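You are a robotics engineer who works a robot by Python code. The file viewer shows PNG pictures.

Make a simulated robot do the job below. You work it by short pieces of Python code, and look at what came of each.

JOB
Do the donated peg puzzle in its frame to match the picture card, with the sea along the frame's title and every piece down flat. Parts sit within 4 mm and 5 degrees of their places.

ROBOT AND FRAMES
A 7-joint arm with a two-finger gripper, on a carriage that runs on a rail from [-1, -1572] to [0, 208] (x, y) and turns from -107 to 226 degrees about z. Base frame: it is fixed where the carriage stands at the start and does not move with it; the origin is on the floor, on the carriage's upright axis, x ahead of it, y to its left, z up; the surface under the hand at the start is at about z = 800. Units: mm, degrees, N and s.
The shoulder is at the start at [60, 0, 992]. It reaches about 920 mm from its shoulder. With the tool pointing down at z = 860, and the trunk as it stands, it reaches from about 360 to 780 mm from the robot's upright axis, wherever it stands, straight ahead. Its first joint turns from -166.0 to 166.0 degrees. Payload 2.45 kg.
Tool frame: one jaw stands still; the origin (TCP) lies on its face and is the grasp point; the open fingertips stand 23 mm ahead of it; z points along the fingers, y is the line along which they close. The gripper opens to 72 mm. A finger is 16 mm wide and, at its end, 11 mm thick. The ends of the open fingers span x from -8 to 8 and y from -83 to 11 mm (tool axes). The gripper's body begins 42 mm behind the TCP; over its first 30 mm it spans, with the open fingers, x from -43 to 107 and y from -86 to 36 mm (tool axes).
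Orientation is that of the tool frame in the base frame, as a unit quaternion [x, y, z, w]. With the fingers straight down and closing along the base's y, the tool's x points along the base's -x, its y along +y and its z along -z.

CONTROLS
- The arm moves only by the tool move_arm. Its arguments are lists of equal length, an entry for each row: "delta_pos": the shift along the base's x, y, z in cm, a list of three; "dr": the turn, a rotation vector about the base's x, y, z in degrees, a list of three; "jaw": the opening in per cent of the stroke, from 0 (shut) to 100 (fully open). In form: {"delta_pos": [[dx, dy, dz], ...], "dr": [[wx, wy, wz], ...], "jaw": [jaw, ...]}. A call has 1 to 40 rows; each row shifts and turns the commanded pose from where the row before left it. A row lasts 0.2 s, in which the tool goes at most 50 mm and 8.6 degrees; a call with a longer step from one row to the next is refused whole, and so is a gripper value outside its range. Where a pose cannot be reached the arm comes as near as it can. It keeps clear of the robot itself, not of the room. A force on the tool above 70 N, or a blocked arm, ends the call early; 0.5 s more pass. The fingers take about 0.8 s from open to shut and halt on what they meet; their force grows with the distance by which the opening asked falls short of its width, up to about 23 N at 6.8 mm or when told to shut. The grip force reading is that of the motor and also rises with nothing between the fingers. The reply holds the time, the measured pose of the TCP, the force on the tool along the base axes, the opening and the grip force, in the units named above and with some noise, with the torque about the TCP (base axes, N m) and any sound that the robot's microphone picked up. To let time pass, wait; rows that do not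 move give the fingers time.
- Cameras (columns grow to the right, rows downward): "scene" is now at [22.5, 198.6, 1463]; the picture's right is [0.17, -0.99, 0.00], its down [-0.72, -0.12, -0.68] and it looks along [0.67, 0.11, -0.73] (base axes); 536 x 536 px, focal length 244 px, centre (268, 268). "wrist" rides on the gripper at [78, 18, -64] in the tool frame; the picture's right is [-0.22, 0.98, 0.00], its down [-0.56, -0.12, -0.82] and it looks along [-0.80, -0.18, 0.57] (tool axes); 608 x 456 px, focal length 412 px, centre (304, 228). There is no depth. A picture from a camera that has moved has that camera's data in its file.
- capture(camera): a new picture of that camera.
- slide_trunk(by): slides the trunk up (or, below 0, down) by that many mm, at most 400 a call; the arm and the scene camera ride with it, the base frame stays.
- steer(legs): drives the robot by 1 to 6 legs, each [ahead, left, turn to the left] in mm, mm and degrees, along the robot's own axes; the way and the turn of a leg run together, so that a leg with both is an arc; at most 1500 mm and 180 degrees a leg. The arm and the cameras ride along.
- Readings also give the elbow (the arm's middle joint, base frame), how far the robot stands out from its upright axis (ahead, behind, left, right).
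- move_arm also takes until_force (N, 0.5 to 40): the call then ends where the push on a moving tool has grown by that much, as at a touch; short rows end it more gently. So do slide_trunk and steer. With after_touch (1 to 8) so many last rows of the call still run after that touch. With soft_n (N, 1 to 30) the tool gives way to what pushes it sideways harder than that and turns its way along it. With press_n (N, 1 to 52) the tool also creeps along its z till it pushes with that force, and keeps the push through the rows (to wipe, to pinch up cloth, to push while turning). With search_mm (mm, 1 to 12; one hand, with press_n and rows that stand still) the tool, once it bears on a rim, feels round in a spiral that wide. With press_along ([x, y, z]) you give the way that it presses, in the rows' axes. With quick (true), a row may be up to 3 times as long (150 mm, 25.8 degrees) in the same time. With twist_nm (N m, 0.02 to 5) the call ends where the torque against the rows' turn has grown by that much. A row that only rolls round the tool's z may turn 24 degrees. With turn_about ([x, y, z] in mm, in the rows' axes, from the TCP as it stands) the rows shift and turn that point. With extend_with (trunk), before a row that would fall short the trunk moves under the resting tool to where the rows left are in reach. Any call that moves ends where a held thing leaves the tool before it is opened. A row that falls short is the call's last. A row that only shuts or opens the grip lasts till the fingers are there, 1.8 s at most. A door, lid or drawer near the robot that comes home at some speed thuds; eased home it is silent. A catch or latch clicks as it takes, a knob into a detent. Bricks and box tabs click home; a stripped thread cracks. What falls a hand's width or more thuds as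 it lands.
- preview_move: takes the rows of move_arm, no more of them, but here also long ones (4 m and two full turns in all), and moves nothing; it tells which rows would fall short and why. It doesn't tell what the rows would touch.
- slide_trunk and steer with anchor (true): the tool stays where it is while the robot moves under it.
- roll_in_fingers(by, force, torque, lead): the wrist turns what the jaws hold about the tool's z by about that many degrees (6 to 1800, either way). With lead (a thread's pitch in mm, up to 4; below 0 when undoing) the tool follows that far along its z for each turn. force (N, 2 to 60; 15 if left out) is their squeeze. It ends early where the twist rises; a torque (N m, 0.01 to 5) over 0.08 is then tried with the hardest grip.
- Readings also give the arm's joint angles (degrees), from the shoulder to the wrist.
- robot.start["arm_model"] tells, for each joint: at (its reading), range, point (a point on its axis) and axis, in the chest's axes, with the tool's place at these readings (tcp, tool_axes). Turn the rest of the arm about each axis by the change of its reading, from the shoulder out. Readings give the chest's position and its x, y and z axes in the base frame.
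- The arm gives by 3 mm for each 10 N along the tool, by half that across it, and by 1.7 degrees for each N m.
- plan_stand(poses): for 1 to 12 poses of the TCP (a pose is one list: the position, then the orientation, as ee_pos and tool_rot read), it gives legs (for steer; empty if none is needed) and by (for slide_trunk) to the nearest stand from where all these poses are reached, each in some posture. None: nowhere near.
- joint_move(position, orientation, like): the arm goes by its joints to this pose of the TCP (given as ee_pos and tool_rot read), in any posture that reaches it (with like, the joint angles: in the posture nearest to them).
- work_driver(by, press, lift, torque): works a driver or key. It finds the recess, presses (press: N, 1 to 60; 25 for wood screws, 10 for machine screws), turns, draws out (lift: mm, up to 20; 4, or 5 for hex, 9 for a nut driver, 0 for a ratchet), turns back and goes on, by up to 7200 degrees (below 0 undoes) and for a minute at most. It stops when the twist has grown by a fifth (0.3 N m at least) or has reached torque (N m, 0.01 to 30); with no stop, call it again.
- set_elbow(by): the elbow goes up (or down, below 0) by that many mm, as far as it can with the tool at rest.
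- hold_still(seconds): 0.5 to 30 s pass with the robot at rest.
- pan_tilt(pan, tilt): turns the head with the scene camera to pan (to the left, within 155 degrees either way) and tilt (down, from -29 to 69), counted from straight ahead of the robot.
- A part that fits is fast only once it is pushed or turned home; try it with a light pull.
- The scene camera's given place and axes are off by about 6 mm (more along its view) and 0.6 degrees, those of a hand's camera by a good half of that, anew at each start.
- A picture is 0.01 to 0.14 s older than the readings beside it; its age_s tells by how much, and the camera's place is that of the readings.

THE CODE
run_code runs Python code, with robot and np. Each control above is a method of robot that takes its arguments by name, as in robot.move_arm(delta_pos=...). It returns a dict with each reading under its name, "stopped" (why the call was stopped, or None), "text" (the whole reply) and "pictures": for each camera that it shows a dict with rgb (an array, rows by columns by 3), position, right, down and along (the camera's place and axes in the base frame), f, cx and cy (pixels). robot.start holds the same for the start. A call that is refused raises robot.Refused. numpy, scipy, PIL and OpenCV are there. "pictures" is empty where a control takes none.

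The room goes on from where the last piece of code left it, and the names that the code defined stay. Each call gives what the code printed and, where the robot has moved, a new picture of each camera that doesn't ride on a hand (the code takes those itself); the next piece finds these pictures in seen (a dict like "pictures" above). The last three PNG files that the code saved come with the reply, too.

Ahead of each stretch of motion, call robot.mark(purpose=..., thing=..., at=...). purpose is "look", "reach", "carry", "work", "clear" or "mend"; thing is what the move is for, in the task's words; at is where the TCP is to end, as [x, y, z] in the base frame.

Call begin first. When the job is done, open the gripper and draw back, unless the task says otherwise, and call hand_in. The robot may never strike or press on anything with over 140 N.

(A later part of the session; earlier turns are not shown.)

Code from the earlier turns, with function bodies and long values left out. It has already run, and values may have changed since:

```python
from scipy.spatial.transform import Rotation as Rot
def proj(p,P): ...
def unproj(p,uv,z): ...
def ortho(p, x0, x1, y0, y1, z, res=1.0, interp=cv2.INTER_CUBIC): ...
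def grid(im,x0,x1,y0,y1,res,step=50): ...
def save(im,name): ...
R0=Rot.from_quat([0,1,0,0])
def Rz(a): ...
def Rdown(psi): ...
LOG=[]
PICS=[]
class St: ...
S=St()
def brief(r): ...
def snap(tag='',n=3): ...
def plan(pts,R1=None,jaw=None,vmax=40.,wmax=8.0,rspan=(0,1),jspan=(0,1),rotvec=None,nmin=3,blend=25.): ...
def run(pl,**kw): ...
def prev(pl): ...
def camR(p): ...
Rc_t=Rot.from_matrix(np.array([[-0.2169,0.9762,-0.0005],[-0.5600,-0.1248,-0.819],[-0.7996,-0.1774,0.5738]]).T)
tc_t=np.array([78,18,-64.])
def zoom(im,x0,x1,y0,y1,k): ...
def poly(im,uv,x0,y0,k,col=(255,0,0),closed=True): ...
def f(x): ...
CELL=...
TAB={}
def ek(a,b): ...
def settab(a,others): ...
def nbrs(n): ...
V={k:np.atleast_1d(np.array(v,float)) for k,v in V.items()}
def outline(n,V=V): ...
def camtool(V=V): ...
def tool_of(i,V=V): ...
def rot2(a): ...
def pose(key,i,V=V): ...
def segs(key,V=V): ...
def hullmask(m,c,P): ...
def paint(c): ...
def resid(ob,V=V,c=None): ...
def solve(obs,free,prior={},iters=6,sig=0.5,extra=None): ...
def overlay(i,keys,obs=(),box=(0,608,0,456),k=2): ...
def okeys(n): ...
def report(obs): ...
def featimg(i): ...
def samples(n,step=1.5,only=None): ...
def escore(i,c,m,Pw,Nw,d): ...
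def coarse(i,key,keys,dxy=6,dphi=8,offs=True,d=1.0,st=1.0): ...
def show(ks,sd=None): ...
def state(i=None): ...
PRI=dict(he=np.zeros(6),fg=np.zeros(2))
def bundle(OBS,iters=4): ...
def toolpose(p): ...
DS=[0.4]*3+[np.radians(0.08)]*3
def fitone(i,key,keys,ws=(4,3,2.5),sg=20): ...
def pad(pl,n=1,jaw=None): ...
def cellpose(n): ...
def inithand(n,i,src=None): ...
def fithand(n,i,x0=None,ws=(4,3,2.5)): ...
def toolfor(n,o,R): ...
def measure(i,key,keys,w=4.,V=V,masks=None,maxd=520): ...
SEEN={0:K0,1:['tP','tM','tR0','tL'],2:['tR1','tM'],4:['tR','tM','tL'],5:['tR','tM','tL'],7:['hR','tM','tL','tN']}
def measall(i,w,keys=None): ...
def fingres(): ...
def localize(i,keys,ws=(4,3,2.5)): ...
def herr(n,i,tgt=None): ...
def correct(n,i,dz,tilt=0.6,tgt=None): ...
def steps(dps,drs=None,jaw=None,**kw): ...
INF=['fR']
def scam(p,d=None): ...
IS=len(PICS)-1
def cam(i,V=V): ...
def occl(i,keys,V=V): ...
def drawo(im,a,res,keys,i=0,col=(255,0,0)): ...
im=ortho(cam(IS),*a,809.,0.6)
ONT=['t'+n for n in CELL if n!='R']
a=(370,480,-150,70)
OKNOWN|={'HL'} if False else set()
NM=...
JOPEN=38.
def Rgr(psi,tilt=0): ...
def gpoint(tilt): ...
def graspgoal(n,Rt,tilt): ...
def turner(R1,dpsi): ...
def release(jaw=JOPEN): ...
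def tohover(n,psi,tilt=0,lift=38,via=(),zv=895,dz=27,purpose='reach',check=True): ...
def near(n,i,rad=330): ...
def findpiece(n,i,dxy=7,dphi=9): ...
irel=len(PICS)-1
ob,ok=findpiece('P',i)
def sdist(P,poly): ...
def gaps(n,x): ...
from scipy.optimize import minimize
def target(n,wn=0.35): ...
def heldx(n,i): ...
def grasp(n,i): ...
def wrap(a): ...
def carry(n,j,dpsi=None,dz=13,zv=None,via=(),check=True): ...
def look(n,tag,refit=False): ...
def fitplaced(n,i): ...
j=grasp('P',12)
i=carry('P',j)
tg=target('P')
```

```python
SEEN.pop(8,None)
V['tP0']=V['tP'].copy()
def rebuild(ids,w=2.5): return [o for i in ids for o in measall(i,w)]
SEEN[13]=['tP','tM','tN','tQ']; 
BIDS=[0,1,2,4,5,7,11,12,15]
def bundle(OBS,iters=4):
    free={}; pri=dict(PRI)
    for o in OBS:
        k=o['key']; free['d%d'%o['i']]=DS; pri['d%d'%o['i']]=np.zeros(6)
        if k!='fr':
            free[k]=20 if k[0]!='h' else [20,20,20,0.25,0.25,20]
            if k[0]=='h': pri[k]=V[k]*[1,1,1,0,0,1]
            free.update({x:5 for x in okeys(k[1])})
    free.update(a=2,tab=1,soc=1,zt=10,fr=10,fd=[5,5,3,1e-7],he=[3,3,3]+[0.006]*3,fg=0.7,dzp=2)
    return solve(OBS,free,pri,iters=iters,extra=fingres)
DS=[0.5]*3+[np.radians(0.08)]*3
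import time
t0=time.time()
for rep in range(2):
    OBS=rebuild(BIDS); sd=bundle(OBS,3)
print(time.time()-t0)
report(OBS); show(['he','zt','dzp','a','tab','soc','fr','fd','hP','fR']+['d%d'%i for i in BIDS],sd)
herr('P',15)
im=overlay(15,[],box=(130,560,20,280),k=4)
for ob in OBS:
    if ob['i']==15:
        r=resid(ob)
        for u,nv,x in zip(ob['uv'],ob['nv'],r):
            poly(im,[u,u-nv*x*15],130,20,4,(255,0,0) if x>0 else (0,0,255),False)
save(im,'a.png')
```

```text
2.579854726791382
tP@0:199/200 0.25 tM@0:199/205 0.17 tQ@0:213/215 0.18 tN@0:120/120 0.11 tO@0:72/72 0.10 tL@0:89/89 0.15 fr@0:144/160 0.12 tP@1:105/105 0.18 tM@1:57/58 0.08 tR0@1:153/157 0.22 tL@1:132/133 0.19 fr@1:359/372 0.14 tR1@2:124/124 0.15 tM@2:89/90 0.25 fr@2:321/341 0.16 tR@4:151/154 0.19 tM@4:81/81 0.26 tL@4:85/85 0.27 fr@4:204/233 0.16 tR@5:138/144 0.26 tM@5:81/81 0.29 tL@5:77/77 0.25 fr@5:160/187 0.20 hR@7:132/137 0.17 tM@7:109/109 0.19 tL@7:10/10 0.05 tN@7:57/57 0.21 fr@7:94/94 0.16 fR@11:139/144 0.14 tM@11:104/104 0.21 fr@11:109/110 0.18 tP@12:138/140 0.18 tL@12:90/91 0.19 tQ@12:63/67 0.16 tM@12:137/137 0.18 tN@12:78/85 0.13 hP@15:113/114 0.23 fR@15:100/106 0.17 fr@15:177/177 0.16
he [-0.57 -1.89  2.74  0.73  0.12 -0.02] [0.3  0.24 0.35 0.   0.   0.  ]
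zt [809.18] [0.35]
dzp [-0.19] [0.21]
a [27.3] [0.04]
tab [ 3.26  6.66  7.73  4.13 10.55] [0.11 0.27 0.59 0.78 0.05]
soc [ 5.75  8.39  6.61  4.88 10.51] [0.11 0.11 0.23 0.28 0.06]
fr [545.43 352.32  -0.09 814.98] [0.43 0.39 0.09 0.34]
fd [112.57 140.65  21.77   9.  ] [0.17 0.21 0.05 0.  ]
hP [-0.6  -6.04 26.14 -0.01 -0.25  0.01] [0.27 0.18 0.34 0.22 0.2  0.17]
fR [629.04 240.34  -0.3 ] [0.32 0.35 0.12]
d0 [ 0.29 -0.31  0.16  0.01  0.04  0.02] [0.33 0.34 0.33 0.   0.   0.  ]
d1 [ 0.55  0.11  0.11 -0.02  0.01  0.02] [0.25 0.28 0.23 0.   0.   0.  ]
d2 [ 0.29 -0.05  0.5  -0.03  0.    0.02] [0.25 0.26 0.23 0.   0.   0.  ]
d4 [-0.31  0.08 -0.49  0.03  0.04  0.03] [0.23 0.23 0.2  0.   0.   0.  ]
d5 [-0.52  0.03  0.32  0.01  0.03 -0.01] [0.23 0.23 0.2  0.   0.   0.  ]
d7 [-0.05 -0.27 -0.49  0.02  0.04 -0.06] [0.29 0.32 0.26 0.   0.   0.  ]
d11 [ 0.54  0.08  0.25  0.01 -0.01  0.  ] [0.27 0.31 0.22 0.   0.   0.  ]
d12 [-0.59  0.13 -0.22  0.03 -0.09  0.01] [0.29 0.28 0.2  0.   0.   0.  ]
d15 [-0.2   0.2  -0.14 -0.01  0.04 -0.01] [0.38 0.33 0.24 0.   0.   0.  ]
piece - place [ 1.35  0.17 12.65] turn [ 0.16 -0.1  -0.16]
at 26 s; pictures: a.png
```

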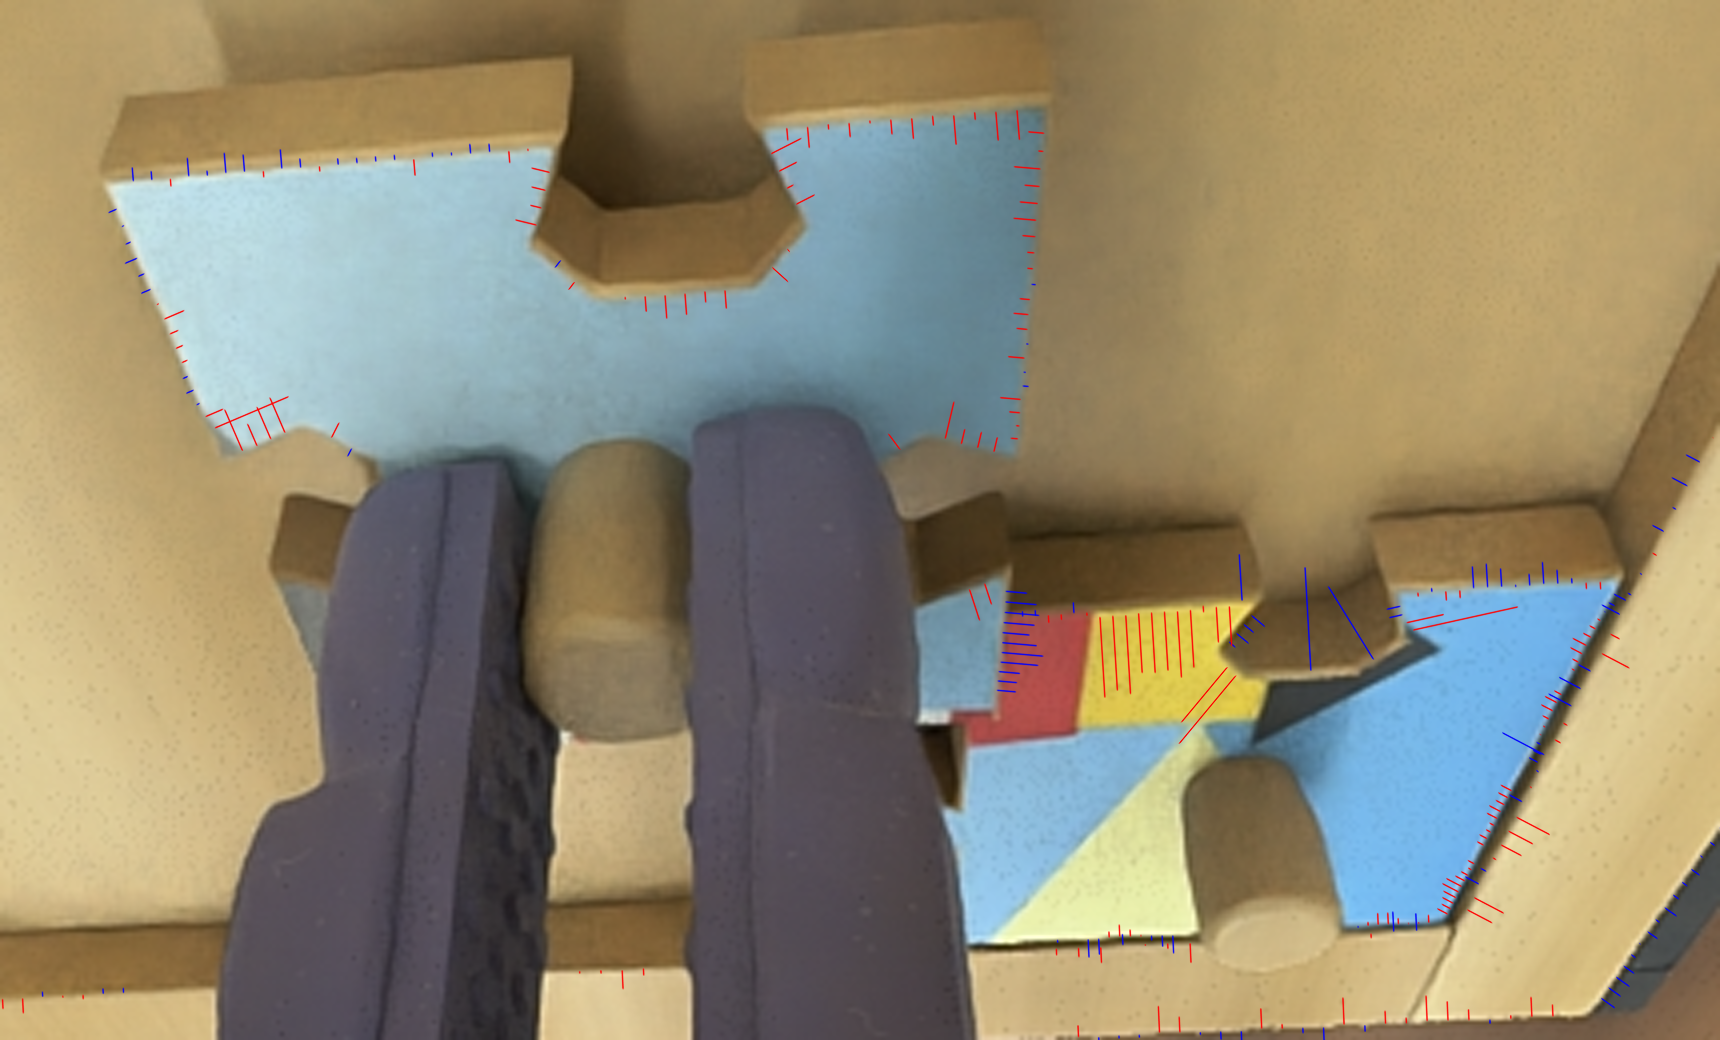

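```python
HSG=[3,3,2,0.35,0.35,10]
def fithand(n,i,x0=None,ws=(4,3,2.5)):
    k='h'+n; x0=(V[k].copy() if x0 is None else x0)*[1,1,1,0,0,1]
    for w in ws:
        ob=measure(i,k,[k],w); fr={k:HSG}; fr.update({x:(0.05 if x[1:] in OKNOWN else 1) for x in okeys(n)})
        sd=solve([ob],fr,{k:x0})
    print(k,V[k],'%d/%d %.2f'%(len(ob['si']),ob['n0'],np.median(np.abs(resid(ob))))); return ob
def look(n,tag):
    snap(n+'_'+tag); i=len(PICS)-1; ob=fithand(n,i); keys=['h'+n]+near(n,i,260); SEEN[i]=keys
    obs=localize(i,keys); report(obs); PICS[i]['obs']=obs+[ob]
    return i
def brief(r):
    R=Rot.from_quat(r['tool_rot']); e=(R*S.R.inv()).as_rotvec(degrees=True)
    print('> t',r['time'],r['ee_pos'],'err',np.round(np.array(r['ee_pos'])-S.pos,1),'F',r['force'],'w',r['gripper_width'],'q',np.round(r['joint angles']).astype(int),(r['stopped'] or '')[:40], r.get('sound',r.get('sounds','')))
def mingap(n,i):
    g={k:round(float(v.min()),2) for k,v in gaps(n,heldx(n,i)).items()}; return g,(min(g.values()) if g else 9)
def lower(n,i,tg,dz,lat_first=True,force=3.0,vz=2.0,tail=1,gain=1.0,tilt=0.5):
    X,Rn=correct(n,i,dz,tilt=tilt,tgt=tg); d=X-S.pos; d[:2]*=gain; rv=(Rn*S.R.inv()).as_rotvec(degrees=True)
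    k=max(2,int(np.ceil(abs(d[2])/vz))+1); wz=np.ones(k); wz[0]=0.4; wz[-1]=0.6; wz/=wz.sum()
    wl=np.zeros(k); wl[0]=1
    if not lat_first: wl=np.ones(k)/k
    D=np.c_[wl[:,None]*d[:2],wz*d[2]]; W=wl[:,None]*rv
    r=steps(np.r_[D,np.zeros((tail,3))],np.r_[W,np.zeros((tail,3))],**({'until_force':force} if force else {}))
    if r['stopped']: S.pos[2]=r['ee_pos'][2]
    return r
def place(n,i,okgap=0.75):
    tg=target(n); e,er=herr(n,i,tg); g,m=mingap(n,i); print(g)
    for k in range(3):
        if m>=(okgap+0.35 if k==0 else okgap) or not g: break
        lower(n,i,tg,max(10.3,e[2]-1.5) if k else 10.8,force=0,tail=2); i=look(n,'rim'); e,er=herr(n,i,tg); g,m=mingap(n,i); print(g)
    r=lower(n,i,tg,2.5); i=look(n,'in'); e,er=herr(n,i,tg); print(mingap(n,i)[0])
    if e[2]>5.5: print('NOT IN'); return i,False
    return seat(n,i,tg)
def seat(n,i,tg):
    b=S.R.apply([0,0.45,0]); b[2]=0; tb=(tg[0]+b,tg[1])
    r=lower(n,i,tb,-1.6,force=2.5,vz=1.0); i=look(n,'down'); e,er=herr(n,i,tg)
    ok=e[2]<0.9 and np.abs(er[:2]).max()<1.5 and np.abs(e[:2]).max()<1.6 and abs(er[2])<1.5
    return i,ok
def letgo(n,i):
    V['f'+n]=heldx(n,i)
    robot.mark(purpose='clear',thing=NM[n],at=(S.pos+[0,0,40]).tolist())
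    release(); snap(n+'_rel'); j=len(PICS)-1; obs=fitplaced(n,j); INF.append('f'+n); PICS[j]['obs']=obs; OKNOWN.update(x[1:] for x in okeys(n))
    return j
i,ok=place('P',15); print(ok)
if ok: j=letgo('P',i); save(overlay(j,SEEN[j]+['fr'],PICS[j]['obs']),'a.png')
```

```text
target off nominal [0. 0. 0.] {}
piece - place [ 1.35  0.17 12.65] turn [ 0.16 -0.1  -0.16]
{}
> t 27.7 [577.3, 297.8, 843.4] err [-1.   0.1  0.2] F [-0.2, -0.1, -0.8] w 11.8 q [-43  52 -23  84   9  57  80]  
hP [-0.6  -6.06 26.15 -0.01 -0.34 -0.  ] 114/114 0.16
fR@16:111/116 0.11 fr@16:160/160 0.15
piece - place [-1.88  1.3   1.86] turn [ 0.15 -0.18 -0.07]
{}
> t 29.7 [580.9, 296.1, 841.6] err [ 0.2 -0.4  1.8] F [-0.7, 1.3, 1.0] w 11.8 q [-43  53 -23  83   9  58  80] stopped in row 6: the force on the tool  
hP [-0.59 -6.04 26.11 -0.08 -0.34  0.11] 114/114 0.15
fR@17:102/108 0.16 fr@17:163/163 0.19
piece - place [1.09 0.08 0.35] turn [ 0.1  -0.15  0.04]
True
> t 30.2 [580.9, 296.1, 841.6] err [ 0.2 -0.4  0. ] F [0.3, -0.6, -0.4] w 27.5 q [-43  53 -23  83   9  58  80]  
fP@18:131/133 0.17 fR@18:101/107 0.13 fr@18:157/157 0.18
P lies off nominal by [ 0.7  -0.28  0.11] shift at release (tool) [-0.31 -0.43  0.  ] {}
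at 30 s; pictures: scene, a.png
```

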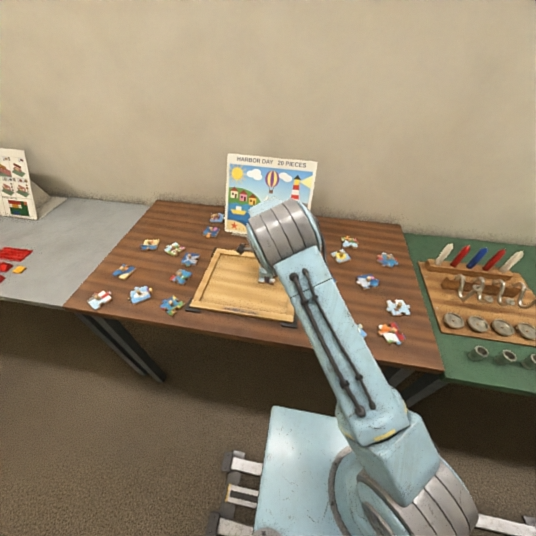

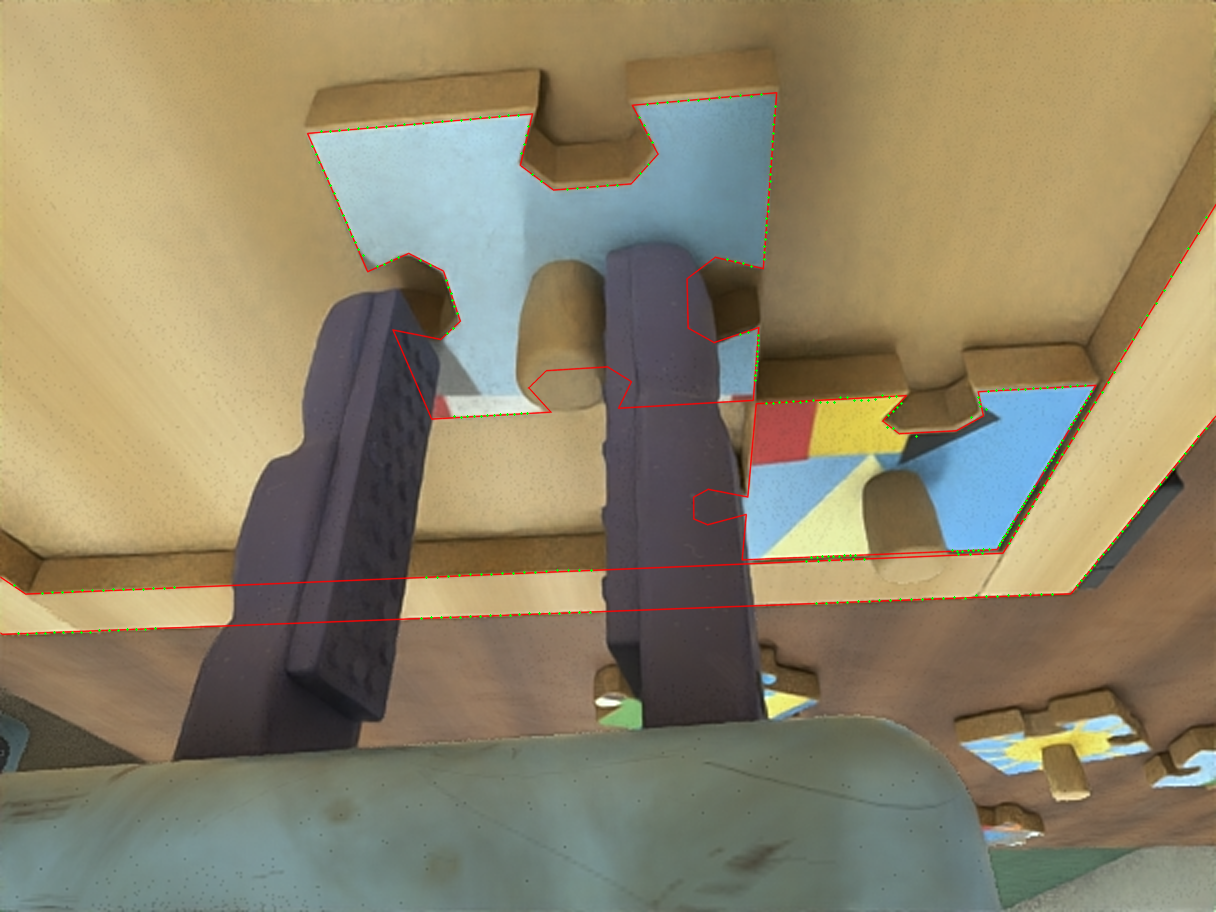

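```python
AM=robot.start['arm_model']
def fk(q):
    T=np.eye(4)
    for k in range(7):
        R=Rot.from_rotvec(np.array(AM['axis'][k])*np.radians(q[k]-AM['at'][k])).as_matrix(); p=np.array(AM['point'][k])
        M=np.eye(4); M[:3,:3]=R; M[:3,3]=p-R@p; T=T@M
    return T[:3,:3]@np.array(AM['tcp'])+T[:3,3], T[:3,:3]@np.array(AM['tool_axes']).T
def jac(q):
    p0=fk(q)[0]; return np.array([(fk(np.array(q)+0.01*np.eye(7)[k])[0]-p0)/0.01 for k in range(7)]).T
for r in LOG:
    q=r['joint angles']; print(r['time'],q,r['ee_pos'],'fk-ee',fk(q)[0]+r['chest position']-r['ee_pos'],'elbow',r['elbow'],r['chest position'],r['robot x, y, heading'])
print(jac(LOG[-1]['joint angles']))
for i in (7,8,9,15,16,17,18):
    p=PICS[i]; Ra=Rot.from_matrix(camR(p))*Rc_t.inv(); ct=p['position']-Ra.apply(tc_t); t=tool_of(i)[0]; c=p['cmd'][0]
    print(i,'cmd',c,'vision-cmd',t-c,'ee-cmd',p['ee']-c,'cam-cmd',ct-c)
```

```text
1.9 [-6.9, 16.9, 12.8, 132.8, -16.8, 36.1, -28.6] [392.7, 106.5, 928.9] fk-ee [0.77 0.   1.42] elbow [215.1, 28.7, 1367.8] [0.4, -0.4, 993.1] [-0.8, -0.6, 0.1]
4.8 [-14.2, 28.9, 9.4, 128.2, -18.7, 27.7, -18.6] [421.4, 144.1, 865.0] fk-ee [ 1.28 -0.25  1.66] elbow [281.3, 61.4, 1328.1] [0.4, -0.4, 993.1] [-0.8, -0.6, 0.1]
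6.2 [-7.9, 34.2, 10.1, 117.3, -20.6, 34.5, -27.0] [490.2, 120.3, 861.1] fk-ee [ 0.66 -0.81  0.95] elbow [316.1, 44.2, 1305.1] [0.5, -0.4, 993.1] [-0.8, -0.6, 0.1]
8.3 [-8.1, 37.9, 9.2, 115.9, -20.8, 31.7, -26.2] [500.5, 117.4, 835.6] fk-ee [0.5  0.17 1.43] elbow [333.5, 47.3, 1288.6] [0.4, -0.4, 993.1] [-0.8, -0.6, 0.1]
9.1 [-8.1, 37.9, 9.1, 115.9, -20.8, 31.7, -26.1] [500.3, 117.4, 835.6] fk-ee [ 0.88 -0.6   1.38] elbow [333.5, 47.3, 1288.6] [0.4, -0.4, 993.1] [-0.8, -0.6, 0.1]
12.8 [-28.1, 52.4, -8.8, 76.8, -7.1, 59.6, 31.5] [631.8, 244.9, 855.8] fk-ee [-0.01 -0.57  0.99] elbow [368.6, 155.5, 1211.4] [0.4, -0.4, 993.1] [-0.8, -0.6, 0.1]
13.8 [-28.4, 52.9, -9.1, 76.2, -7.3, 60.2, 32.0] [632.1, 244.8, 853.6] fk-ee [0.17 0.79 0.89] elbow [367.7, 157.5, 1207.8] [0.4, -0.5, 993.1] [-0.8, -0.6, 0.1]
16.4 [-28.3, 53.9, -9.0, 76.2, -6.8, 59.0, 32.4] [631.8, 246.3, 841.2] fk-ee [ 1.26 -0.77  2.38] elbow [372.1, 159.4, 1198.7] [0.4, -0.4, 993.1] [-0.8, -0.6, 0.1]
17.0 [-28.3, 54.0, -9.0, 76.2, -6.8, 59.0, 32.4] [631.8, 246.3, 841.2] fk-ee [ 1.03 -0.9   1.3 ] elbow [372.1, 159.4, 1198.7] [0.4, -0.4, 993.1] [-0.8, -0.6, 0.1]
19.7 [-0.8, 34.6, 0.1, 115.1, -8.5, 35.1, -8.6] [519.4, 8.6, 862.5] fk-ee [-0.54 -1.1   0.77] elbow [322.5, 6.5, 1304.2] [0.3, -0.4, 993.1] [-0.8, -0.6, 0.1]
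20.8 [-1.0, 37.7, 0.1, 115.7, -7.4, 30.7, -7.3] [518.7, 9.4, 836.2] fk-ee [-0.16 -0.49  0.31] elbow [339.0, 5.5, 1288.1] [0.5, -0.4, 993.1] [-0.8, -0.6, 0.1]
21.8 [-1.4, 37.7, -0.3, 115.7, -7.5, 30.6, -6.9] [518.5, 9.2, 836.4] fk-ee [ 0.21 -0.46  0.11] elbow [337.5, 5.4, 1289.4] [0.4, -0.4, 993.1] [-0.8, -0.6, 0.1]
25.7 [-43.3, 51.8, -23.3, 82.8, 8.1, 58.9, 79.8] [580.9, 297.6, 853.7] fk-ee [-0.61 -0.84  1.07] elbow [318.1, 222.4, 1214.6] [0.4, -0.4, 993.1] [-0.8, -0.6, 0.1]
27.7 [-43.4, 52.5, -23.0, 83.5, 9.0, 57.2, 80.0] [577.3, 297.8, 843.4] fk-ee [ 0.68 -0.38  0.63] elbow [320.6, 223.9, 1210.6] [0.5, -0.4, 993.1] [-0.8, -0.6, 0.1]
29.7 [-43.1, 52.9, -23.0, 83.0, 9.0, 57.5, 79.9] [580.9, 296.1, 841.6] fk-ee [-0.57  0.1   0.53] elbow [323.2, 225.2, 1210.5] [0.4, -0.4, 993.1] [-0.8, -0.6, 0.1]
30.2 [-43.1, 52.9, -23.0, 83.0, 9.0, 57.5, 79.9] [580.9, 296.1, 841.6] fk-ee [-0.57  0.1   0.53] elbow [323.2, 225.2, 1210.5] [0.4, -0.4, 993.1] [-0.8, -0.6, 0.1]
[[  5.18  -1.92  -4.56  -4.96  -0.51  -2.74  -0.  ]
 [ -9.07  -1.8    7.01  -4.33   2.35   0.15  -0.  ]
 [  0.   -10.16  -1.93  -4.32  -0.     0.01   0.  ]]
7 cmd [631.75 244.39 855.38] vision-cmd [ 0.01  0.23 -0.07] ee-cmd [0.05 0.51 0.42] cam-cmd [-0.81 -0.31  1.57]
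8 cmd [632.25 245.38 852.17] vision-cmd [-0.19 -0.15  0.94] ee-cmd [-0.15 -0.58  1.43] cam-cmd [-0.81  0.17  2.56]
9 cmd [632.5  246.03 838.27] vision-cmd [0.57 0.13 2.83] ee-cmd [-0.7   0.27  2.93] cam-cmd [0.19 1.88 4.36]
15 cmd [579.64 297.86 853.39] vision-cmd [ 1.06 -0.06  0.17] ee-cmd [ 1.26 -0.26  0.31] cam-cmd [-0.14 -0.18  0.65]
16 cmd [578.3  297.74 843.23] vision-cmd [-0.82  1.21 -0.46] ee-cmd [-1.    0.06  0.17] cam-cmd [-1.15  0.57  1.77]
17 cmd [580.66 296.54 841.6 ] vision-cmd [-0.22  1.16 -0.38] ee-cmd [ 0.24 -0.44  0.  ] cam-cmd [-1.06  1.56  0.02]
18 cmd [580.66 296.54 841.6 ] vision-cmd [ 0.05  0.93 -0.62] ee-cmd [ 0.24 -0.44  0.  ] cam-cmd [-0.95  1.56  0.02]
at 30 s; pictures: none, as the robot has not moved
```

```python
def fetch(n,psi,tilt=0,dpsi=None,**kw):
    i=tohover(n,psi,tilt,**kw); ob,ok=findpiece(n,i)
    save(overlay(i,SEEN[i]+['fr'],[ob]),'a.png')
    if not ok: raise RuntimeError('fit at hover')
    j=grasp(n,i); i=carry(n,j,dpsi,dz=14); herr(n,i)
    save(overlay(i,SEEN[i]+['fr'],PICS[i]['obs']),'b.png'); return i
def place(n,i,okgap=0.8):
    tg=target(n); e,er=herr(n,i,tg); g,m=mingap(n,i); print(g)
    for k,dz in enumerate((11.8,10.7,10.3,10.2)):
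        if k>0 and (m>=okgap or not g): break
        lower(n,i,tg,dz,force=0,tail=2,gain=0.7 if k==0 else 0.8); i=look(n,'rim'); e,er=herr(n,i,tg); g,m=mingap(n,i); print(g)
    r=lower(n,i,tg,2.5,gain=0.5); i=look(n,'in'); e,er=herr(n,i,tg); print(mingap(n,i)[0])
    if e[2]>5.5: print('NOT IN'); return i,False
    return seat(n,i,tg)
def seat(n,i,tg):
    b=S.R.apply([0,0.45,0]); b[2]=0; tb=(tg[0]+b,tg[1])
    r=lower(n,i,tb,-1.6,force=2.5,vz=1.0,gain=0.8); i=look(n,'down'); e,er=herr(n,i,tg)
    ok=e[2]<0.9 and np.abs(er[:2]).max()<1.5 and np.abs(e[:2]).max()<1.6 and abs(er[2])<1.5
    return i,ok
def put(n,i):
    i,ok=place(n,i)
    if ok: i=letgo(n,i)
    else: print('NOT SEATED')
    save(overlay(i,SEEN[i]+['fr'],PICS[i]['obs']),'c.png'); return i,ok
i=fetch('Q',-83)
```

```text
> t 33.9 [530.7, -127.0, 862.7] err [-1.3  2.4  0.2] F [-1.0, 0.1, 0.2] w 27.5 q [  0  39 -21 109  12  42  37]  
tQ@19:142/148 0.17
tQ [ 523.76 -129.99  194.31] moved [-0.49  0.38 -0.11] {'oAQ': np.float64(5.8), 'oKQ': np.float64(-1.2), 'oQT': np.float64(-5.8), 'oPQ': np.float64(5.2)}
> t 35.2 [531.3, -130.3, 835.7] err [-1.5  1.2  0.6] F [0.3, -0.5, -0.2] w 27.5 q [  1  42 -20 109  14  38  36]  
grip error (tool) [0.93 0.24 0.24]
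tQ@20:149/156 0.20
> t 35.9 [531.3, -130.3, 835.6] err [-1.5  1.2  0.5] F [-0.5, 0.4, 0.4] w 11.4 q [  1  42 -20 109  14  38  36]  
hQ [ 0.54 -6.01 26.63  0.04  0.29 -0.1 ] 129/136 0.14
target off nominal [0.25 0.04 0.22] {'P': 1.12}
> t 43.2 [566.9, 353.6, 855.6] err [-0.8  0.   0.2] F [0.3, 0.0, -0.3] w 11.4 q [-25  53  18  77 -35  61 -52]  
hQ [ 0.57 -6.03 26.56  0.15  0.22 -0.1 ] 128/137 0.17
fP@22:30/30 0.12 fr@22:165/165 0.14
piece - place [ 0.09 -0.15 13.54] turn [0.14 0.31 0.16]
at 43 s; pictures: scene, a.png, b.png
```

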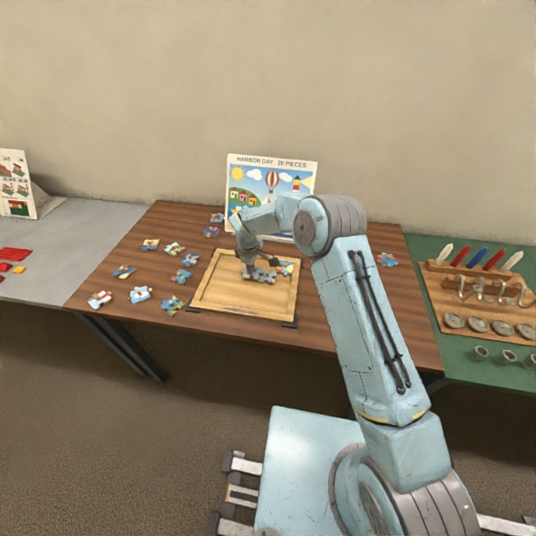

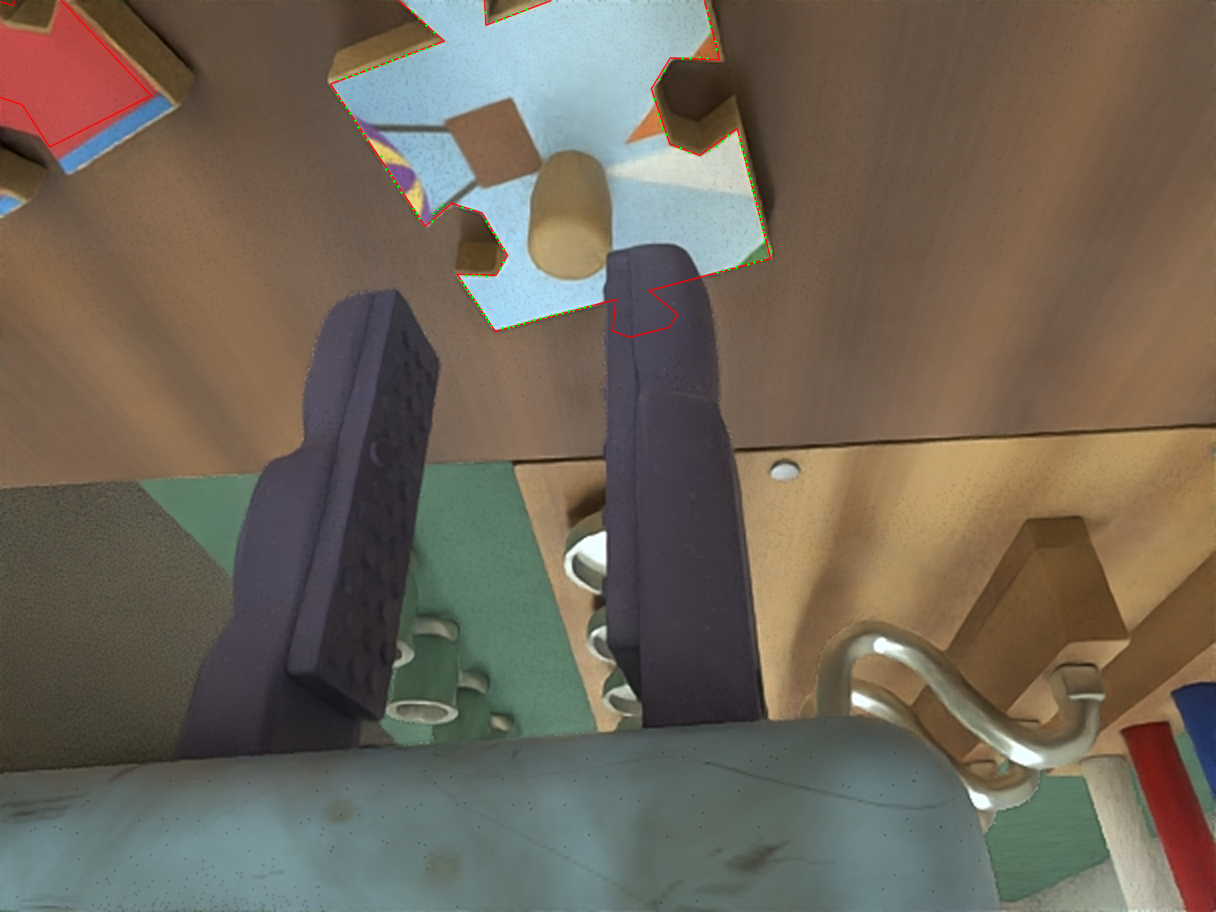

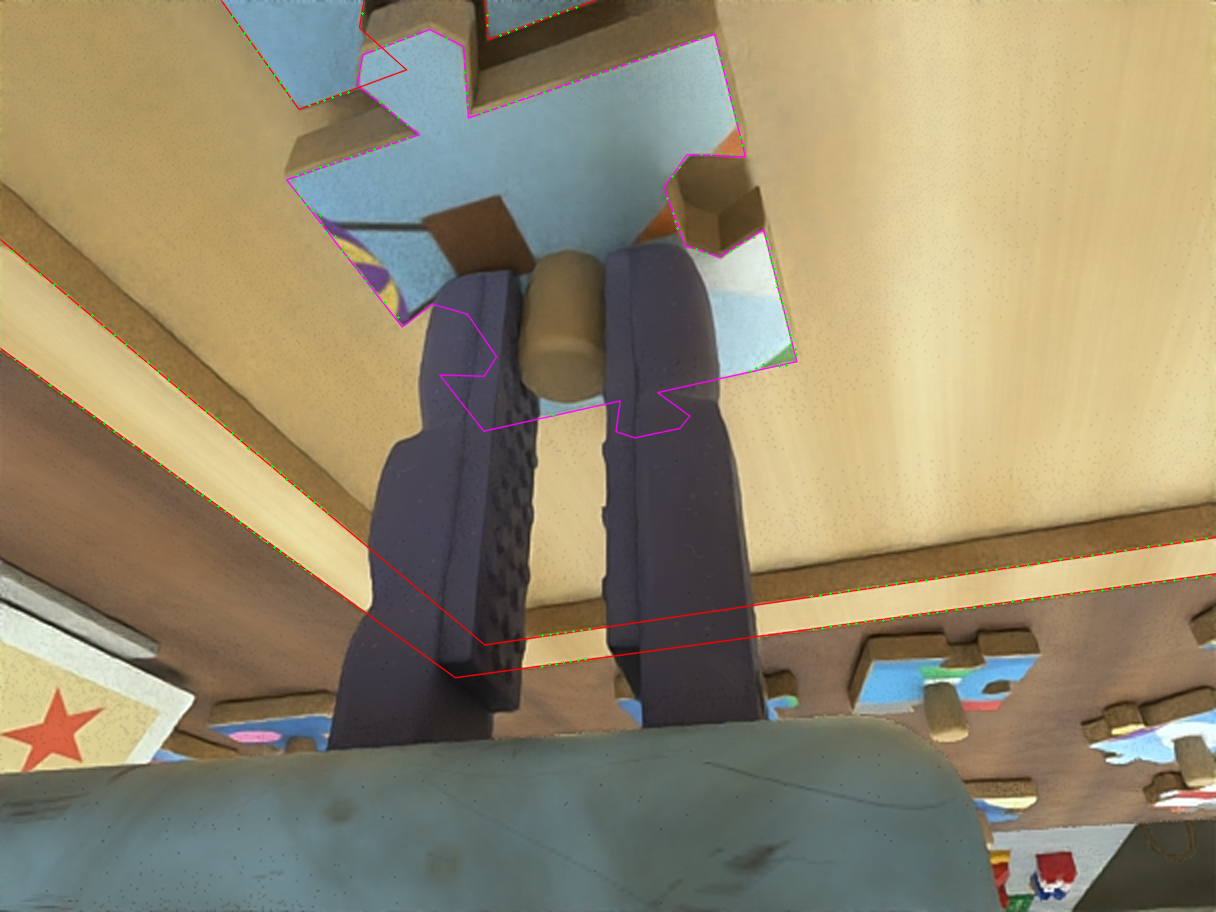

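```python
i,ok=put('Q',i)
a=(380,900,-420,0); save(grid(ortho(cam(IS),*a,809.,0.6),*a,0.6),'a.png')
```

```text
target off nominal [0.25 0.04 0.22] {'P': 1.12}
piece - place [-0.15 -0.19 13.54] turn [ 0.14  0.31 -0.06]
{'P': 1.01}
> t 44.1 [567.8, 352.5, 852.0] err [ 0.  -1.2 -1.6] F [-0.4, -0.5, -0.2] w 11.4 q [-25  53  18  77 -35  61 -52]  
hQ [ 0.56 -6.03 26.56  0.17  0.2  -0.11] 127/136 0.18
fP@23:36/36 0.09 fr@23:162/163 0.19
piece - place [ 0.5   0.05 10.79] turn [ 0.2   0.3  -0.08]
{'P': 1.2}
> t 45.7 [568.4, 356.1, 845.0] err [ 0.9  2.4 -0.3] F [-0.6, 0.7, -1.1] w 11.4 q [-25  54  18  77 -35  60 -51]  
hQ [ 0.6  -6.04 26.62 -0.11  0.13 -0.13] 123/137 0.16
fP@24:16/22 0.08 fr@24:154/154 0.17
piece - place [0.01 1.94 2.67] turn [-0.22  0.19 -0.19]
{'P': 0.3}
> t 47.6 [566.5, 351.8, 842.1] err [-0.6 -0.3  1. ] F [0.0, -0.4, 0.4] w 11.4 q [-25  54  18  78 -35  59 -51] stopped in row 7: the force on the tool  
hQ [ 0.54 -6.06 26.74 -0.14  0.12 -0.02] 126/136 0.17
fP@25:21/21 0.08 fr@25:157/157 0.24
piece - place [-0.3  -1.03  0.2 ] turn [-0.19  0.2   0.04]
> t 48.4 [566.6, 351.7, 842.1] err [-0.5 -0.4  0. ] F [-0.2, 0.3, 0.4] w 27.6 q [-25  54  18  78 -35  59 -51]  
fQ@26:153/162 0.15 fP@26:71/71 0.14 fr@26:168/168 0.23
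Q lies off nominal by [ 0.82 -0.76  0.27] shift at release (tool) [-0.34 -0.83  0.  ] {'P': 0.86}
at 48 s; pictures: scene, c.png, a.png
```

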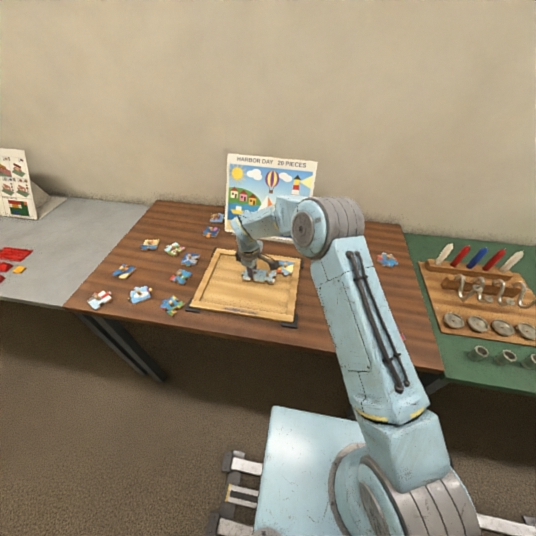

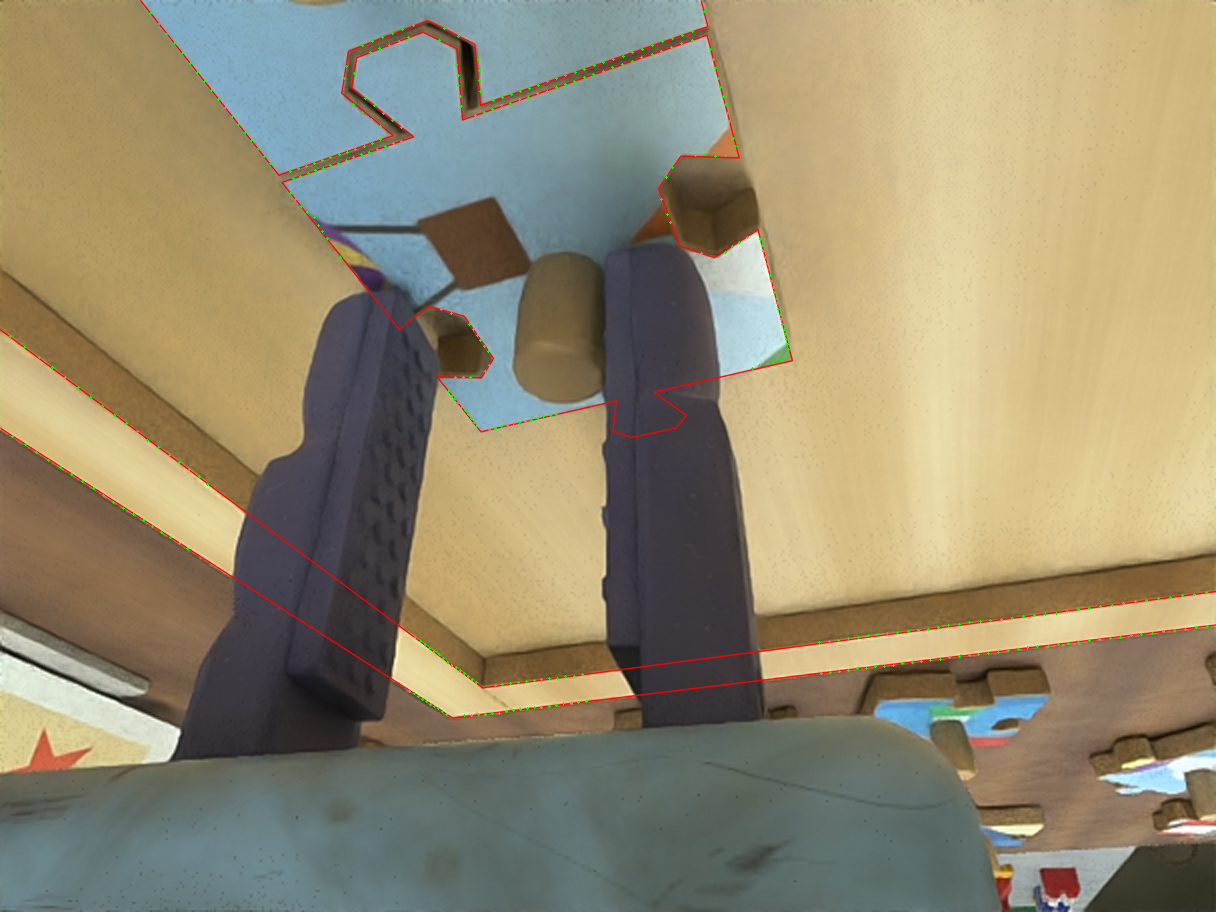

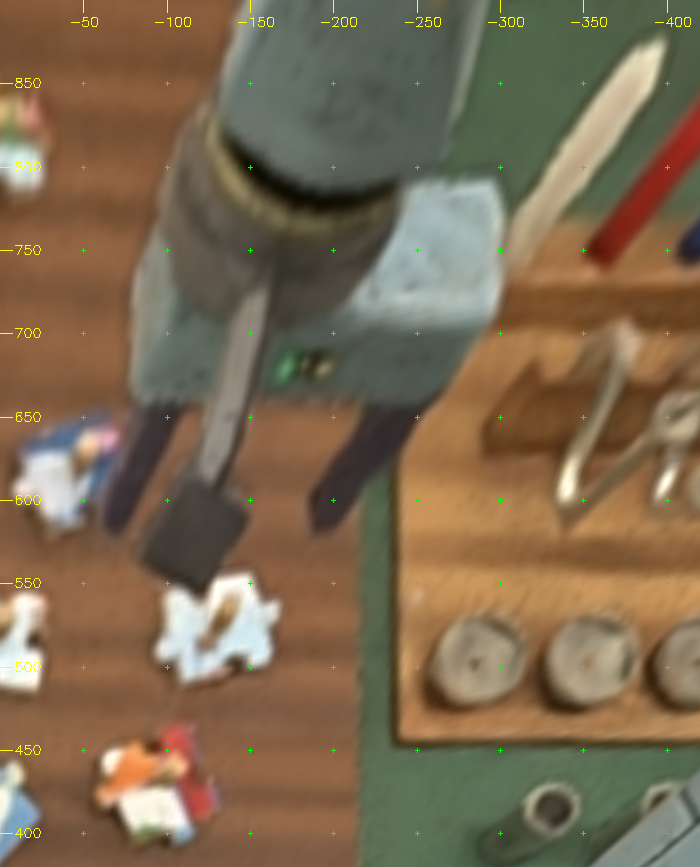

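```python
for r in LOG[-8:]:
    q=r['joint angles']; print(r['time'],q,r['ee_pos'],r['tool_rot'],'fk-ee',fk(q)[0]+r['chest position']-r['ee_pos'],'elbow',r['elbow'],r['chest position'])
print(jac(LOG[-1]['joint angles']))
for i in (22,23,24,25,26):
    p=PICS[i]; Ra=Rot.from_matrix(camR(p))*Rc_t.inv(); ct=p['position']-Ra.apply(tc_t); t=tool_of(i)[0]; c=p['cmd'][0]
    print(i,'cmd',c,'vision-cmd',t-c,'ee-cmd',p['ee']-c,'cam-cmd',ct-c,'drot',np.degrees(V['d%d'%i][3:]))
def refit(i,keys=None,sg=1.0):
    """all placed pieces seen in picture i, and the picture's pose, from the frame"""
    keys=keys or SEEN[i]; V.setdefault('d%d'%i,np.zeros(6)); old={k:V[k].copy() for k in keys if k[0]=='f'}
    for w in (5,3.5,2.5):
        obs=[o for o in measall(i,w,keys) if o['key'][0]=='f']
        fr={o['key']:[sg,sg,sg] for o in obs if o['key']!='fr'}; fr['d%d'%i]=[1,1,0.6]+[np.radians(0.12)]*3
        pri=dict(old); pri['d%d'%i]=np.zeros(6); sd=solve(obs,fr,pri)
    return obs,sd
def offnom(n):
    o,_=cellpose(n); return V['f'+n]-np.r_[o[:2],V['fr'][2]]
obs,sd=refit(26); report(obs)
for n in 'RPQ': print(n,offnom(n),sd.get('f'+n))
```

```text
33.9 [-0.1, 38.9, -21.1, 108.9, 11.5, 42.1, 37.0] [530.7, -127.0, 862.7] [0.663, 0.749, -0.001, 0.0] fk-ee [ 0.84 -1.42  1.73] elbow [344.1, -13.0, 1284.6] [0.3, -0.4, 993.1]
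35.2 [1.3, 41.8, -19.5, 109.1, 14.1, 38.5, 36.5] [531.3, -130.3, 835.7] [0.662, 0.75, -0.001, 0.0] fk-ee [ 0.86 -0.01  1.85] elbow [357.6, -22.1, 1270.8] [0.4, -0.4, 993.1]
35.9 [1.3, 41.8, -19.5, 109.1, 14.1, 38.5, 36.5] [531.3, -130.3, 835.6] [0.662, 0.75, -0.001, 0.0] fk-ee [ 0.86 -0.01  1.95] elbow [357.6, -22.1, 1270.8] [0.4, -0.4, 993.1]
43.2 [-25.0, 53.2, 17.9, 77.3, -34.7, 61.1, -51.9] [566.9, 353.6, 855.6] [-0.662, 0.75, 0.0, 0.001] fk-ee [ 1.13 -0.25  0.38] elbow [367.1, 156.2, 1205.4] [0.4, -0.4, 993.1]
44.1 [-25.0, 53.4, 17.9, 77.2, -34.7, 60.9, -51.8] [567.8, 352.5, 852.0] [-0.662, 0.75, 0.0, 0.001] fk-ee [0.83 1.19 2.32] elbow [369.9, 158.9, 1205.9] [0.4, -0.4, 993.1]
45.7 [-25.2, 54.2, 17.7, 77.2, -34.7, 60.0, -51.3] [568.4, 356.1, 845.0] [-0.662, 0.75, 0.0, 0.001] fk-ee [ 0.19 -1.61  0.5 ] elbow [373.4, 162.8, 1201.9] [0.4, -0.4, 993.1]
47.6 [-25.0, 54.2, 17.7, 77.8, -34.6, 59.4, -51.1] [566.5, 351.8, 842.1] [-0.662, 0.75, 0.0, 0.001] fk-ee [1.1  0.34 0.64] elbow [371.9, 158.5, 1201.9] [0.4, -0.4, 993.1]
48.4 [-25.0, 54.2, 17.7, 77.8, -34.6, 59.4, -51.1] [566.6, 351.7, 842.1] [-0.662, 0.75, 0.0, 0.001] fk-ee [1.   0.44 0.64] elbow [371.9, 158.5, 1201.9] [0.4, -0.4, 993.1]
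[[  6.15  -2.38  -4.5   -5.76  -1.82  -2.34   0.  ]
 [ -8.85  -1.11   7.11  -2.69   1.66  -1.44  -0.  ]
 [  0.   -10.62   1.49  -4.58  -0.01  -0.     0.  ]]
22 cmd [567.72 353.57 855.4 ] vision-cmd [-0.12 -0.16 -0.52] ee-cmd [-0.82  0.03  0.2 ] cam-cmd [0.97 0.84 0.64] drot [0.01 0.06 0.06]
23 cmd [567.77 353.72 853.64] vision-cmd [ 0.48 -0.09 -1.51] ee-cmd [ 0.03 -1.22 -1.64] cam-cmd [ 0.23 -0.22  0.6 ] drot [0.05 0.07 0.06]
24 cmd [567.49 353.71 845.34] vision-cmd [ 0.25  1.92 -1.28] ee-cmd [ 0.91  2.39 -0.34] cam-cmd [1.25 1.98 0.41] drot [-0.1   0.03 -0.03]
25 cmd [567.09 352.15 842.1 ] vision-cmd [ 0.32  0.42 -0.38] ee-cmd [-0.59 -0.35  0.  ] cam-cmd [ 1.09 -0.24  0.89] drot [-0.08  0.07  0.1 ]
26 cmd [567.09 352.15 842.1 ] vision-cmd [ 0.5   0.62 -0.57] ee-cmd [-0.49 -0.45  0.  ] cam-cmd [ 1.09 -0.24  0.89] drot [-0.04  0.05  0.01]
fQ@26:152/162 0.15 fP@26:71/71 0.10 fr@26:169/169 0.22
R [-0.22  0.15 -0.21] None
P [ 0.54 -0.47  0.22] [0.22 0.39 0.15]
Q [ 0.63 -0.95  0.27] [0.19 0.38 0.11]
at 48 s; pictures: none, as the robot has not moved
```

```python
def look(n,tag,sg=0.25):
    snap(n+'_'+tag); i=len(PICS)-1; ob=fithand(n,i); keys=['h'+n]+near(n,i,260); SEEN[i]=keys
    obs,_=refit(i,keys,sg); report(obs); PICS[i]['obs']=obs+[ob]
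    return i
def place(n,i,okgap=0.8):
    tg=target(n); e,er=herr(n,i,tg); g,m=mingap(n,i); print(g)
    for k,dz in enumerate((11.5,10.5,10.2,10.2)):
        if k>0 and (m>=okgap or not g): break
        lower(n,i,tg,dz,force=0,tail=2,gain=0.7 if k==0 else 0.8); i=look(n,'rim'); tg=target(n) if g else tg; e,er=herr(n,i,tg); g,m=mingap(n,i); print(g)
    r=lower(n,i,tg,6.0,gain=0.5,vz=1.5); i=look(n,'in',0.7); e,er=herr(n,i,tg); print(mingap(n,i)[0])
    if e[2]>7.8: print('NOT IN'); return i,False
    return seat(n,i)
def seat(n,i):
    tg=cellpose(n); b=S.R.apply([0.15,0.6,0]); b[2]=0; tb=(tg[0]+b,tg[1])
    r=lower(n,i,tb,2.0,force=4,vz=1.5,gain=0.7,lat_first=False); i=look(n,'low',0.7); e,er=herr(n,i,tb)
    if e[2]>4: print('STUCK'); return i,False
    r=lower(n,i,tb,-1.6,force=2.5,vz=1.0,gain=0.8); i=look(n,'down',0.7); e,er=herr(n,i,tb)
    if e[2]<0.9 and np.abs(e[:2]).max()>0.85:
        steps([np.r_[-0.7*e[:2],0],[0,0,0]],until_force=6); i=look(n,'down',0.7); e,er=herr(n,i,tb)
    ok=e[2]<0.9 and np.abs(er[:2]).max()<1.5 and np.abs(e[:2]).max()<1.6 and abs(er[2])<1.5
    return i,ok
def letgo(n,i):
    V['f'+n]=heldx(n,i)
    robot.mark(purpose='clear',thing=NM[n],at=(S.pos+[0,0,40]).tolist())
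    release(); snap(n+'_rel'); j=len(PICS)-1; v0=V['f'+n].copy(); fitplaced(n,j); INF.append('f'+n); obs,_=refit(j,None,0.5); PICS[j]['obs']=obs; OKNOWN.update(x[1:] for x in okeys(n))
    print(' '.join('%s%s'%(k[1],offnom(k[1]).round(1)) for k in INF))
    return j
i=fetch('O',62)
```

```text
> t 52.6 [731.2, -123.7, 861.7] err [ 0.4  1.8 -0.8] F [0.5, 0.3, -1.1] w 27.6 q [ 16  62  12  54 -33  77 -88]  
tO@27:153/155 0.21
tO [ 738.49 -127.82  150.14] moved [ 0.85  1.38 -0.07] {'oOP': np.float64(0.2), 'oOT': np.float64(-1.8), 'oNO': np.float64(0.1), 'oFO': np.float64(3.3)}
> t 53.7 [731.4, -124.0, 833.5] err [ 0.1  2.  -2.1] F [0.5, 0.8, -0.4] w 27.6 q [ 16  64  12  55 -33  73 -86]  
grip error (tool) [ 0.6  -0.7  -2.04]
tO@28:147/152 0.64
> t 54.5 [731.4, -124.0, 833.9] err [ 0.1  2.  -1.7] F [0.0, -0.5, 0.0] w 11.1 q [ 16  64  12  55 -33  73 -86]  
hO [ 0.01 -5.85 24.69  0.21  0.16 -0.18] 149/149 0.17
target off nominal [ 0.03 -0.21 -0.19] {'P': 1.11}
> t 61.2 [524.2, 299.0, 853.9] err [1.2 2.7 0.4] F [-1.2, -0.6, -0.5] w 11.1 q [-48  47 -23  95  11  51  88]  
hO [-0.36 -6.16 25.29 -0.02  0.15 -0.3 ] 148/149 0.25
fR@30:91/91 0.12 fP@30:116/119 0.17 fr@30:161/162 0.18
piece - place [ 0.79  2.54 12.77] turn [ 0.04  0.51 -0.12]
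at 61 s; pictures: scene, a.png, b.png
```

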